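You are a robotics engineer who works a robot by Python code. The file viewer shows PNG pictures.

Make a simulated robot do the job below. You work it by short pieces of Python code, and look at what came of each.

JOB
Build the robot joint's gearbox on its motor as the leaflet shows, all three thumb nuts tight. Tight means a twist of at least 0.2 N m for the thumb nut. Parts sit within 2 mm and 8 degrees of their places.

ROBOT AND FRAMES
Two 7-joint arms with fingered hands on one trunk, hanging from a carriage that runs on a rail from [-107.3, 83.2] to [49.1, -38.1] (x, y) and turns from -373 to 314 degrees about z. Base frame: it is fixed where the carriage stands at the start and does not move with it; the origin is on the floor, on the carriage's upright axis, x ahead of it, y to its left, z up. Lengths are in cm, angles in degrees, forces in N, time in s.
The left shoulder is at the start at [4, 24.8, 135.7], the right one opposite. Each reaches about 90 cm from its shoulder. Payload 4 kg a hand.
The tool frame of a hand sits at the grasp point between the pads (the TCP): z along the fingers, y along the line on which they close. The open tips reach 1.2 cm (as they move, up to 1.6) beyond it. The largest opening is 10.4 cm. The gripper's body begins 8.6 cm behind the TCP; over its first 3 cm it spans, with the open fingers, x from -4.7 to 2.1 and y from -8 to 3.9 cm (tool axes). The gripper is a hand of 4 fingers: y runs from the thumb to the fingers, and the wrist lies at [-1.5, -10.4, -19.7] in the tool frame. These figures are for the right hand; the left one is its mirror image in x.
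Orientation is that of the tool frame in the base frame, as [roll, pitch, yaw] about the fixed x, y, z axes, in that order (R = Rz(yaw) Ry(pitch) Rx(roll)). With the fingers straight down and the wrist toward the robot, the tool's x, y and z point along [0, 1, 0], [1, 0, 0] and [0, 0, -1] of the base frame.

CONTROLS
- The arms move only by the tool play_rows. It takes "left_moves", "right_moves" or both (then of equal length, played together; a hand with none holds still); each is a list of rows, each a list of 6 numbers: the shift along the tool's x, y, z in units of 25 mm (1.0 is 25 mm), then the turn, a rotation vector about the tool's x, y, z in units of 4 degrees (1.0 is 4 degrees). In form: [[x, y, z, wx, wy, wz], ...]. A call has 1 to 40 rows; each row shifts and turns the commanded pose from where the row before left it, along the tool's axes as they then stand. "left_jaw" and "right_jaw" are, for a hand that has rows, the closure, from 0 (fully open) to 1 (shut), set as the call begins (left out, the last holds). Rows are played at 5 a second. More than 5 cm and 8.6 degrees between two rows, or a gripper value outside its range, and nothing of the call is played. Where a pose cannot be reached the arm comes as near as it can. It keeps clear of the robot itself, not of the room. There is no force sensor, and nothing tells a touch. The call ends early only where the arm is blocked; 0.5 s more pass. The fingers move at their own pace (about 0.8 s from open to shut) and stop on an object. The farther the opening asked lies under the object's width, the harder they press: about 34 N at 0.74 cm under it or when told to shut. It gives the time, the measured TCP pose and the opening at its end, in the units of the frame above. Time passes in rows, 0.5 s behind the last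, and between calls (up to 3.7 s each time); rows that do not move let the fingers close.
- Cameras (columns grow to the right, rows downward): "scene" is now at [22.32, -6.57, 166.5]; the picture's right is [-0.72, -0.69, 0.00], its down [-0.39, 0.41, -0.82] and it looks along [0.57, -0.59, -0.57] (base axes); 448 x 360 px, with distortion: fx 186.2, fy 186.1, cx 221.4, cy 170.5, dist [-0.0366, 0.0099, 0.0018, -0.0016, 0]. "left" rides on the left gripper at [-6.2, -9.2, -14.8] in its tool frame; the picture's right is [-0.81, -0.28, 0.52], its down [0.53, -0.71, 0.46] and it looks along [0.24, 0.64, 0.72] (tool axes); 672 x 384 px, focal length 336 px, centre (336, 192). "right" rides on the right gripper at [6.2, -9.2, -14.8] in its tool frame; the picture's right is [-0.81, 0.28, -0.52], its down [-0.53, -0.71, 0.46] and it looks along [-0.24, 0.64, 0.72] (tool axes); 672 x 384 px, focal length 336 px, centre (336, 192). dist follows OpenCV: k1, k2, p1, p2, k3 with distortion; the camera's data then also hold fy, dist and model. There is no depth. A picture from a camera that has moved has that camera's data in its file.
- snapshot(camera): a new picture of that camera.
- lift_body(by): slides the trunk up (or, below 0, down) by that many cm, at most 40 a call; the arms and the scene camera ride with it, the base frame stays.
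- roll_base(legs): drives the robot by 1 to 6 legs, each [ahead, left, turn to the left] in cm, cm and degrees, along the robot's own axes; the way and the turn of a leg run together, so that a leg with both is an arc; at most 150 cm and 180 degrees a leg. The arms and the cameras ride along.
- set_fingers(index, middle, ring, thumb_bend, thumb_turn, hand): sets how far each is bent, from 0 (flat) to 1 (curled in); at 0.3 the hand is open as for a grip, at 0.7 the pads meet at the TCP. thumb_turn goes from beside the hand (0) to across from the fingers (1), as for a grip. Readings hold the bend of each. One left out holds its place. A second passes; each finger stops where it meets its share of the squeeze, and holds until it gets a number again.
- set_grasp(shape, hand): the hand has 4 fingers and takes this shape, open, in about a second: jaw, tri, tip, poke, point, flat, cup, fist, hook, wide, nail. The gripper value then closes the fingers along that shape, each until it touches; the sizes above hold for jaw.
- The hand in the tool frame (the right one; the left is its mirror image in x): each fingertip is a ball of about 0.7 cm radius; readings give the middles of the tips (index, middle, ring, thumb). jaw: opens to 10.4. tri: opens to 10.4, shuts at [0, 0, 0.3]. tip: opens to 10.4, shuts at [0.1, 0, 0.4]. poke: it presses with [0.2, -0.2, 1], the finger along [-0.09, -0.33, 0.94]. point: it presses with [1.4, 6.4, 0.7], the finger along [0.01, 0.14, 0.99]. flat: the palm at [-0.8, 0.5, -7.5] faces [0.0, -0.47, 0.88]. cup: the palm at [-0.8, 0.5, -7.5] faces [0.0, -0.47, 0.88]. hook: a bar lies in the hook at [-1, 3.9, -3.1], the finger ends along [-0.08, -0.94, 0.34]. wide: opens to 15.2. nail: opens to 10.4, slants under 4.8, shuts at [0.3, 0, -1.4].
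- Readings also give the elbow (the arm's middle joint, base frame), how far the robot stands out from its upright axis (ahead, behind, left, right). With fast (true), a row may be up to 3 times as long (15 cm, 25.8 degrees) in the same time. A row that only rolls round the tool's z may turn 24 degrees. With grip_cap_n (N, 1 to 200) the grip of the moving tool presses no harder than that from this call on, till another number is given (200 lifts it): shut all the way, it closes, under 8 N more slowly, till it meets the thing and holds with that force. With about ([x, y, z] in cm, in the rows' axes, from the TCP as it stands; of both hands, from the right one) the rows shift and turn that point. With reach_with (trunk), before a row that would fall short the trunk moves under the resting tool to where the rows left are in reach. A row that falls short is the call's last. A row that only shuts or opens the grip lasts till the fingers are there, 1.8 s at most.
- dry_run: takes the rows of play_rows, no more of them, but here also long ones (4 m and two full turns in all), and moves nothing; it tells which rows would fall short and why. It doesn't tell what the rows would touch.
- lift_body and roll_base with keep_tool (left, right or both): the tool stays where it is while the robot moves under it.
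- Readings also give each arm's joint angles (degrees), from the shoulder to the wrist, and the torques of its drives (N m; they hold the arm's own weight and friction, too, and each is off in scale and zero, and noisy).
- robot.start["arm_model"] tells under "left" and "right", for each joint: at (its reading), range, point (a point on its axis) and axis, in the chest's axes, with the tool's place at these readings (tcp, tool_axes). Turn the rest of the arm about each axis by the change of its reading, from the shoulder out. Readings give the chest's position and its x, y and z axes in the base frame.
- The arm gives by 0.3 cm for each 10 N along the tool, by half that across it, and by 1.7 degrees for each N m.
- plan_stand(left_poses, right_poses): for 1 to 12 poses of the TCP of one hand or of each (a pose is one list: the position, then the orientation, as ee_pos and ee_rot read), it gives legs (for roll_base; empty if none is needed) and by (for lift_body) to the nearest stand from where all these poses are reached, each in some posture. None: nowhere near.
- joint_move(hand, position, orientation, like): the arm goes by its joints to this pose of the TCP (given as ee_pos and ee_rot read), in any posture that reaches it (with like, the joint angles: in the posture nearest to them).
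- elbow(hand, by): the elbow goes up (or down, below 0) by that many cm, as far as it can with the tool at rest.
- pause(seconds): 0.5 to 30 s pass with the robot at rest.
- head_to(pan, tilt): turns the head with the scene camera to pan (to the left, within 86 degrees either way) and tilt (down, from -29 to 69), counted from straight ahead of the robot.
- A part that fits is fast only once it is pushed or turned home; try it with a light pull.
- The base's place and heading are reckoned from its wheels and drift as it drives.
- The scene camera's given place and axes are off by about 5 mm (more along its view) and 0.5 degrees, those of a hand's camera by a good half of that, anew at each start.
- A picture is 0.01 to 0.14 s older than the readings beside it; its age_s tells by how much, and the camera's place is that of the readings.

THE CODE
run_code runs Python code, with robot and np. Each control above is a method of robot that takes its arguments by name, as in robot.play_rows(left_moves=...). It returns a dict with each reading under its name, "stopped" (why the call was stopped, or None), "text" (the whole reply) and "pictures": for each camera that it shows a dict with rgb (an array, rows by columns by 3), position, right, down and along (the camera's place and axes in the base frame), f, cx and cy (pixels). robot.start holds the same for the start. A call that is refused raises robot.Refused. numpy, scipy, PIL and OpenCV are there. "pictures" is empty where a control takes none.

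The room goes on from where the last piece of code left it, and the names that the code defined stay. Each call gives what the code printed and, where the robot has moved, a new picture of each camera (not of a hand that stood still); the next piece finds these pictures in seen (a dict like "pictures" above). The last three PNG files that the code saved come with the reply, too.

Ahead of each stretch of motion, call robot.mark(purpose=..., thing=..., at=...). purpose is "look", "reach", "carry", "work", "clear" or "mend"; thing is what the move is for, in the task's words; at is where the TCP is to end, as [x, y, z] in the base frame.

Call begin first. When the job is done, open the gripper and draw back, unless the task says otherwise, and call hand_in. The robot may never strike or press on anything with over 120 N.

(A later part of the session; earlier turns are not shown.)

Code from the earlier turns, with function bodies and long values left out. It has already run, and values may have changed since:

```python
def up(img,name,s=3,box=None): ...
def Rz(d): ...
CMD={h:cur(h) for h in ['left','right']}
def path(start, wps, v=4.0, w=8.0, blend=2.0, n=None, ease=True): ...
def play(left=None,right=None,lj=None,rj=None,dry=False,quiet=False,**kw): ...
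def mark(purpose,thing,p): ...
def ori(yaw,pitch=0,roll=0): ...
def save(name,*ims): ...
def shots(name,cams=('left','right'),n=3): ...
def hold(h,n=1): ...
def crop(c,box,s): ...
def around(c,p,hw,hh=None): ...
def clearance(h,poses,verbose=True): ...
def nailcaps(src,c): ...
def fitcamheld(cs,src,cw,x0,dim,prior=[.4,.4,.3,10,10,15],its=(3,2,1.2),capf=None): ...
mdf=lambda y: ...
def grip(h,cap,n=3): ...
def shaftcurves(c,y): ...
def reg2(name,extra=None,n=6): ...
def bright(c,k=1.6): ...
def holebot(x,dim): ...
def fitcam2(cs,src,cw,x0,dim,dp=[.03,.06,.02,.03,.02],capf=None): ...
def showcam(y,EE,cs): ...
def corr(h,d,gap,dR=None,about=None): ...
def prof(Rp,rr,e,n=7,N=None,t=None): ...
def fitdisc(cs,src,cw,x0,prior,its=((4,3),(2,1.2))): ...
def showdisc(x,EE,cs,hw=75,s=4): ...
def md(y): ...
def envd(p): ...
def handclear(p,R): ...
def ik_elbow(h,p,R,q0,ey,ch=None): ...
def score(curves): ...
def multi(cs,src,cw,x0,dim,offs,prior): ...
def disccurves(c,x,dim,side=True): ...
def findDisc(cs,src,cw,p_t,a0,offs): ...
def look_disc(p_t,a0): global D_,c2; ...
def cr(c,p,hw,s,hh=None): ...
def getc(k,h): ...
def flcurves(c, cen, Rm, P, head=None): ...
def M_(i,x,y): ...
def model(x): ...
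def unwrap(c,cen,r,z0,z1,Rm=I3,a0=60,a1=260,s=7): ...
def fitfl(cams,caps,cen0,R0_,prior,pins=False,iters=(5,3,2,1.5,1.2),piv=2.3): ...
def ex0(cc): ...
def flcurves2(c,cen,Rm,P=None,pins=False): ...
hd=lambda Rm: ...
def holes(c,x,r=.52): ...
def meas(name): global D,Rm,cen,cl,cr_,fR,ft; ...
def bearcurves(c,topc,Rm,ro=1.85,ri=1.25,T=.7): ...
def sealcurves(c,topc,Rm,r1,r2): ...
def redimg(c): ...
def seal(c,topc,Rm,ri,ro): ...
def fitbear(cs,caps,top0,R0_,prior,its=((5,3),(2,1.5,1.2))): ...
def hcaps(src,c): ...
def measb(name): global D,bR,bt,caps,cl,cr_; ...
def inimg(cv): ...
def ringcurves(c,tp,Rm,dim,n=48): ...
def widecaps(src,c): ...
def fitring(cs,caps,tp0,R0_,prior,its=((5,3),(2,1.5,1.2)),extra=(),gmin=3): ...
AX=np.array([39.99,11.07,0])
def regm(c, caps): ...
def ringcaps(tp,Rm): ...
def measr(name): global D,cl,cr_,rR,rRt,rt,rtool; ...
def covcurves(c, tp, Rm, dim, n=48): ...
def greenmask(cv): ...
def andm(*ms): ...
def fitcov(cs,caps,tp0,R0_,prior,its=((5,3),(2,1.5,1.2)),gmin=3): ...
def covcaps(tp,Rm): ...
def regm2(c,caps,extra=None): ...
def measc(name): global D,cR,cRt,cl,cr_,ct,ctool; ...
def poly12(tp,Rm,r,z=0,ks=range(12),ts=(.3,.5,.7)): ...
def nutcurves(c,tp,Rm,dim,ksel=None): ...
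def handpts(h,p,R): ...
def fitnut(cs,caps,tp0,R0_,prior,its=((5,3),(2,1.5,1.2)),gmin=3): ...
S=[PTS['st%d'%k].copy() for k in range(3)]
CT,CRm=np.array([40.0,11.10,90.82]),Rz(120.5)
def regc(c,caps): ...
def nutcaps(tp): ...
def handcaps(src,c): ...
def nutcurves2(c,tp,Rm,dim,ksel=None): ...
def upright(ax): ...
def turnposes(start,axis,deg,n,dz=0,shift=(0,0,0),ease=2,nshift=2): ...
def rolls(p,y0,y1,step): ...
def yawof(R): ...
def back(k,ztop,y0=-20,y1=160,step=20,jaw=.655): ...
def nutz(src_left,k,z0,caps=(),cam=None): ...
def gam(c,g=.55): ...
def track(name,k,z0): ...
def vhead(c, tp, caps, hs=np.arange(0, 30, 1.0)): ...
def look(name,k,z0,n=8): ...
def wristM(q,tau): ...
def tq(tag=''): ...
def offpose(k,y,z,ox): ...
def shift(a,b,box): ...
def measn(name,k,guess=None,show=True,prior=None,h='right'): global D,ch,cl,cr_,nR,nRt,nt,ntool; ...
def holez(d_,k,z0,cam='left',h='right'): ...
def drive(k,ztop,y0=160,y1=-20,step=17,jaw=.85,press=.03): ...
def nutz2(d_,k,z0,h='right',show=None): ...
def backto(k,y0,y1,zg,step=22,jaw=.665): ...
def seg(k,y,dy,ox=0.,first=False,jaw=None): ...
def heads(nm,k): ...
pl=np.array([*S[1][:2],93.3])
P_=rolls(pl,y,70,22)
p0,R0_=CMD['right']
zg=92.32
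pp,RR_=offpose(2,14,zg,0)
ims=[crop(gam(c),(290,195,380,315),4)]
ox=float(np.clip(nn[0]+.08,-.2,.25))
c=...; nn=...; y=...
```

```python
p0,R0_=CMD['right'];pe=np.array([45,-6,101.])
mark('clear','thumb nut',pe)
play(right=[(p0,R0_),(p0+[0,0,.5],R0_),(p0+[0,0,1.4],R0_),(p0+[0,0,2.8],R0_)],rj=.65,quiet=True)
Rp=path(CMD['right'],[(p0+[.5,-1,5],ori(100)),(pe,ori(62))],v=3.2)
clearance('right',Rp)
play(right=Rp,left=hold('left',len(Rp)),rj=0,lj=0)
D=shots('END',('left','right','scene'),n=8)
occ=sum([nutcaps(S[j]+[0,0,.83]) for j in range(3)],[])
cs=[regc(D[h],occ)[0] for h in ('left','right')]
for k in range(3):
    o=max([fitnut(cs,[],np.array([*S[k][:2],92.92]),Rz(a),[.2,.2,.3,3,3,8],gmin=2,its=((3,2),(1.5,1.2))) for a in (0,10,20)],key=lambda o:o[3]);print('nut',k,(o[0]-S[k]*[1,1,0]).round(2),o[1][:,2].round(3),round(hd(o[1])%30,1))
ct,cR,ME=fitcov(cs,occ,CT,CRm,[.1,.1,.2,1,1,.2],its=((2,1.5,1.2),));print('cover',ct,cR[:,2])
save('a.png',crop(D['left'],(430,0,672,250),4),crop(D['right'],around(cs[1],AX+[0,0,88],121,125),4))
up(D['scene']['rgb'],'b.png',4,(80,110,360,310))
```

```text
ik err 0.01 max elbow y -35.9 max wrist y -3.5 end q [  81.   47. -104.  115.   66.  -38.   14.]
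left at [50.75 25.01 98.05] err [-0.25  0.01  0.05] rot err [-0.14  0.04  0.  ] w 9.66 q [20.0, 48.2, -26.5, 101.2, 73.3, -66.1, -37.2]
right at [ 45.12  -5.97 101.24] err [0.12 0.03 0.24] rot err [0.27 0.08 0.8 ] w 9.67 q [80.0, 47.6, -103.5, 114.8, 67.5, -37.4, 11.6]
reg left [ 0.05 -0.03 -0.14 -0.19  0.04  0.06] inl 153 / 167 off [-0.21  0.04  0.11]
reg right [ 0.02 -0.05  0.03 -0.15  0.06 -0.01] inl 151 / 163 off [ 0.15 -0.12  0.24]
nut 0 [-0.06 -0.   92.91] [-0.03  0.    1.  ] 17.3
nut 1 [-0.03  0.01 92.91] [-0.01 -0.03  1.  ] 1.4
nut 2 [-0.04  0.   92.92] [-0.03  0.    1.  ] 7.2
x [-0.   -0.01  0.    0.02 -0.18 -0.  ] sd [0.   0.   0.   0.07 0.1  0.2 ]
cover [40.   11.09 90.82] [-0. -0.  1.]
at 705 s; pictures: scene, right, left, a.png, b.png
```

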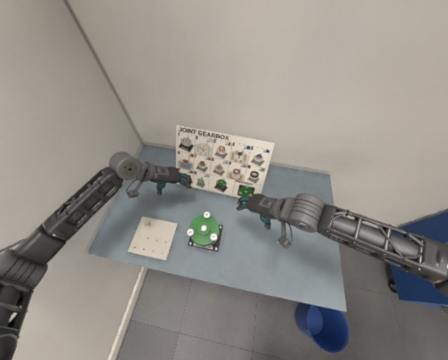

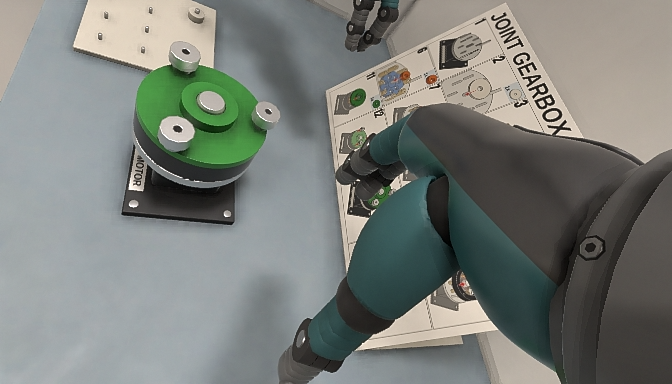

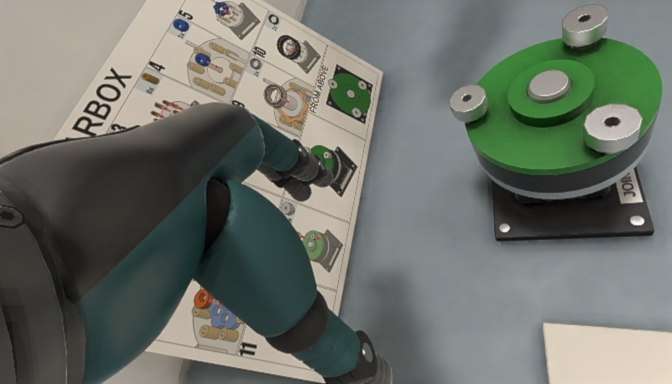

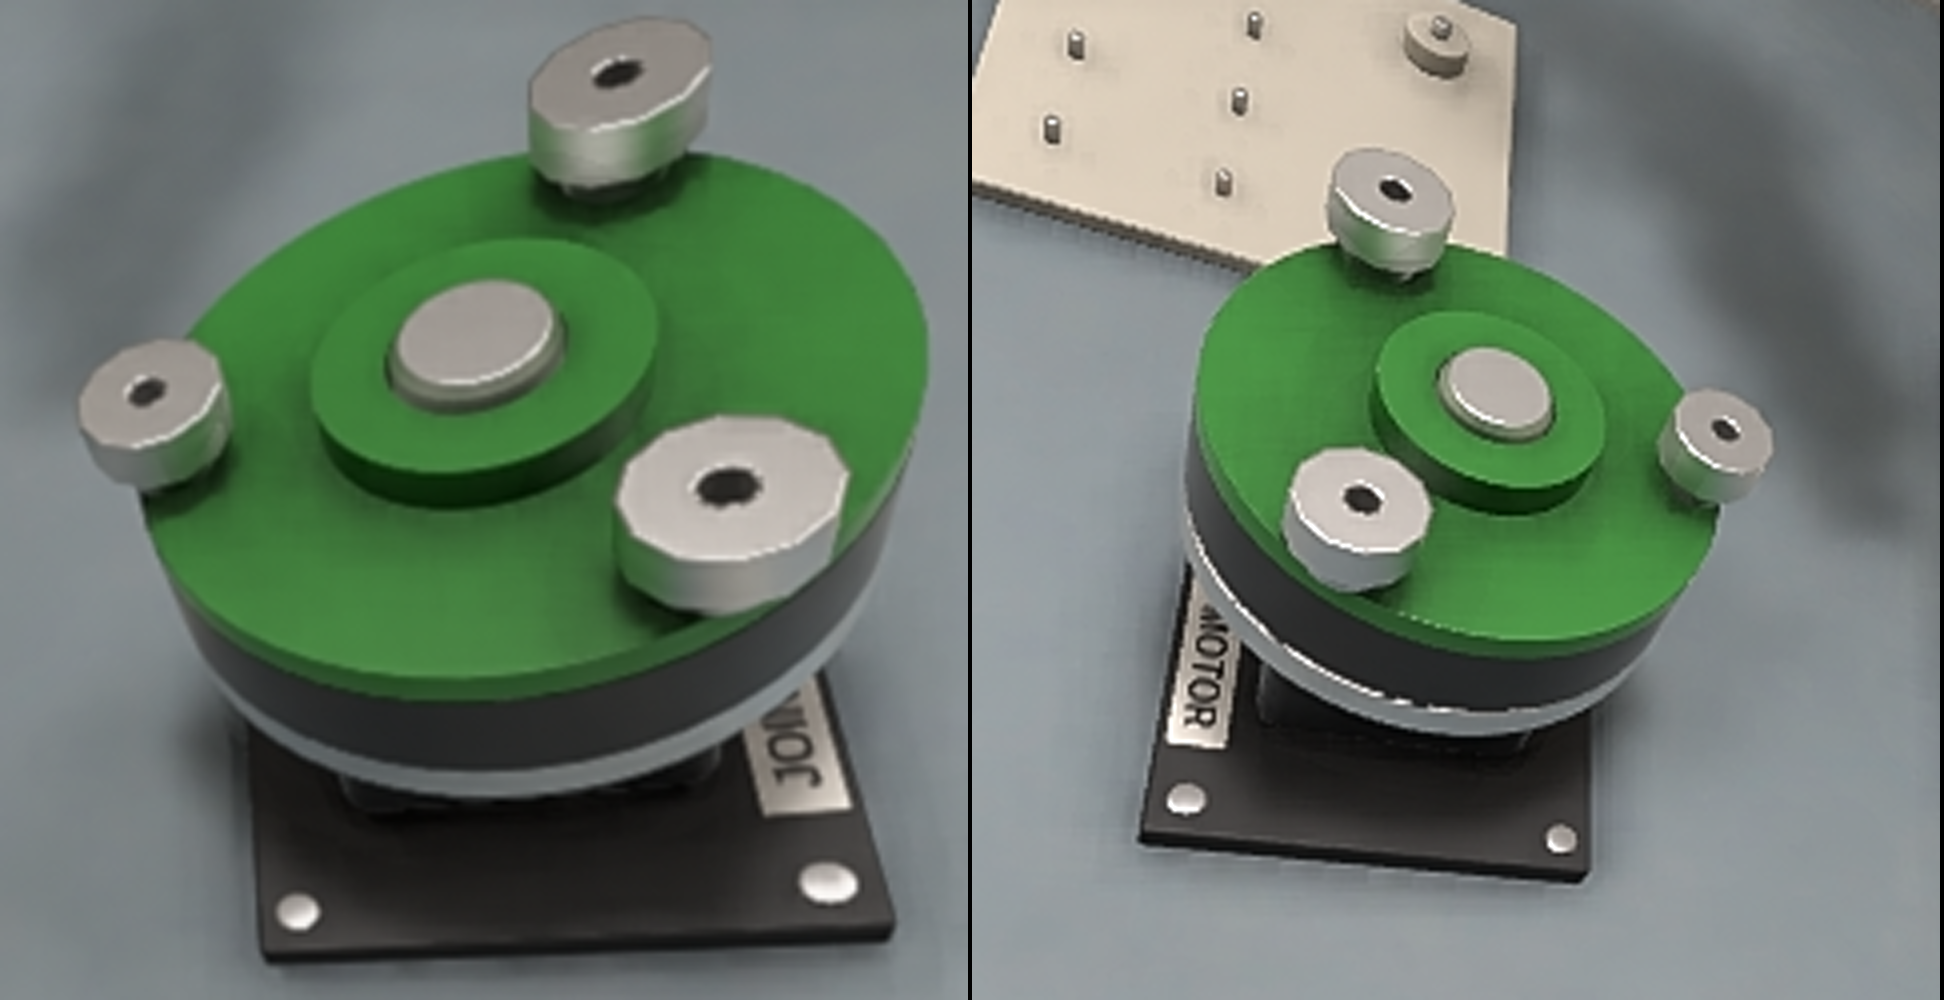

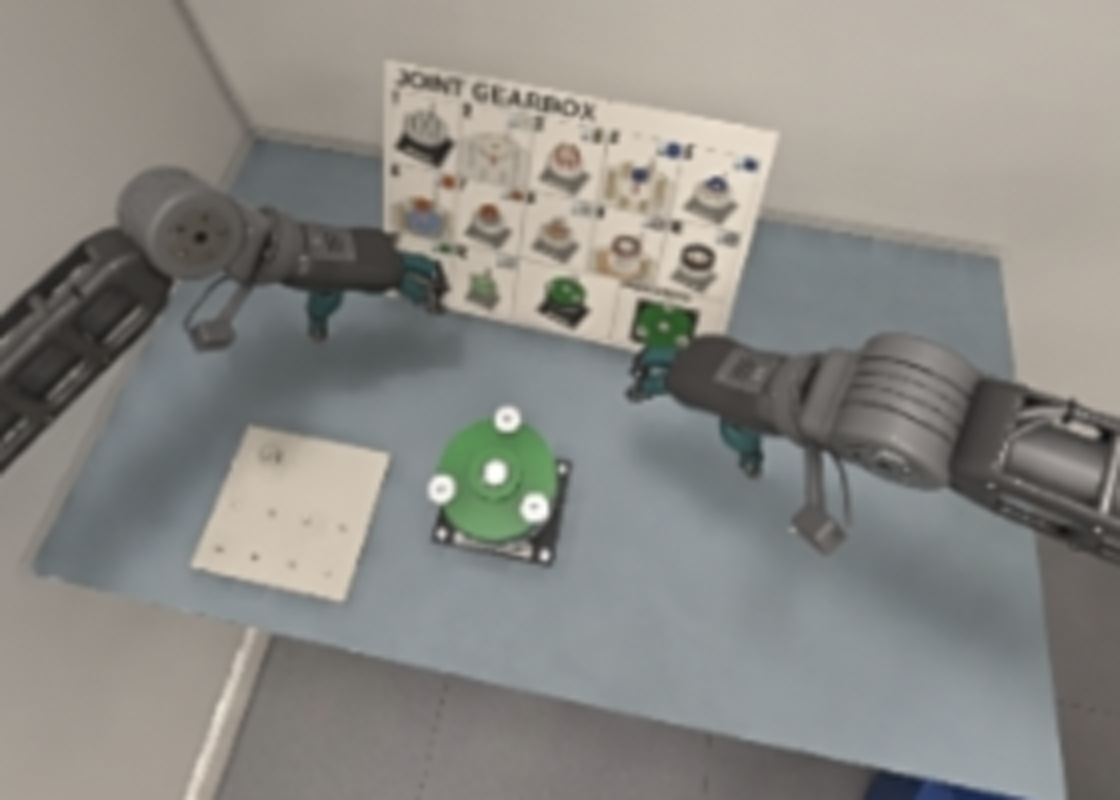

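Request:
hand_in()

```text
Handed in.
```

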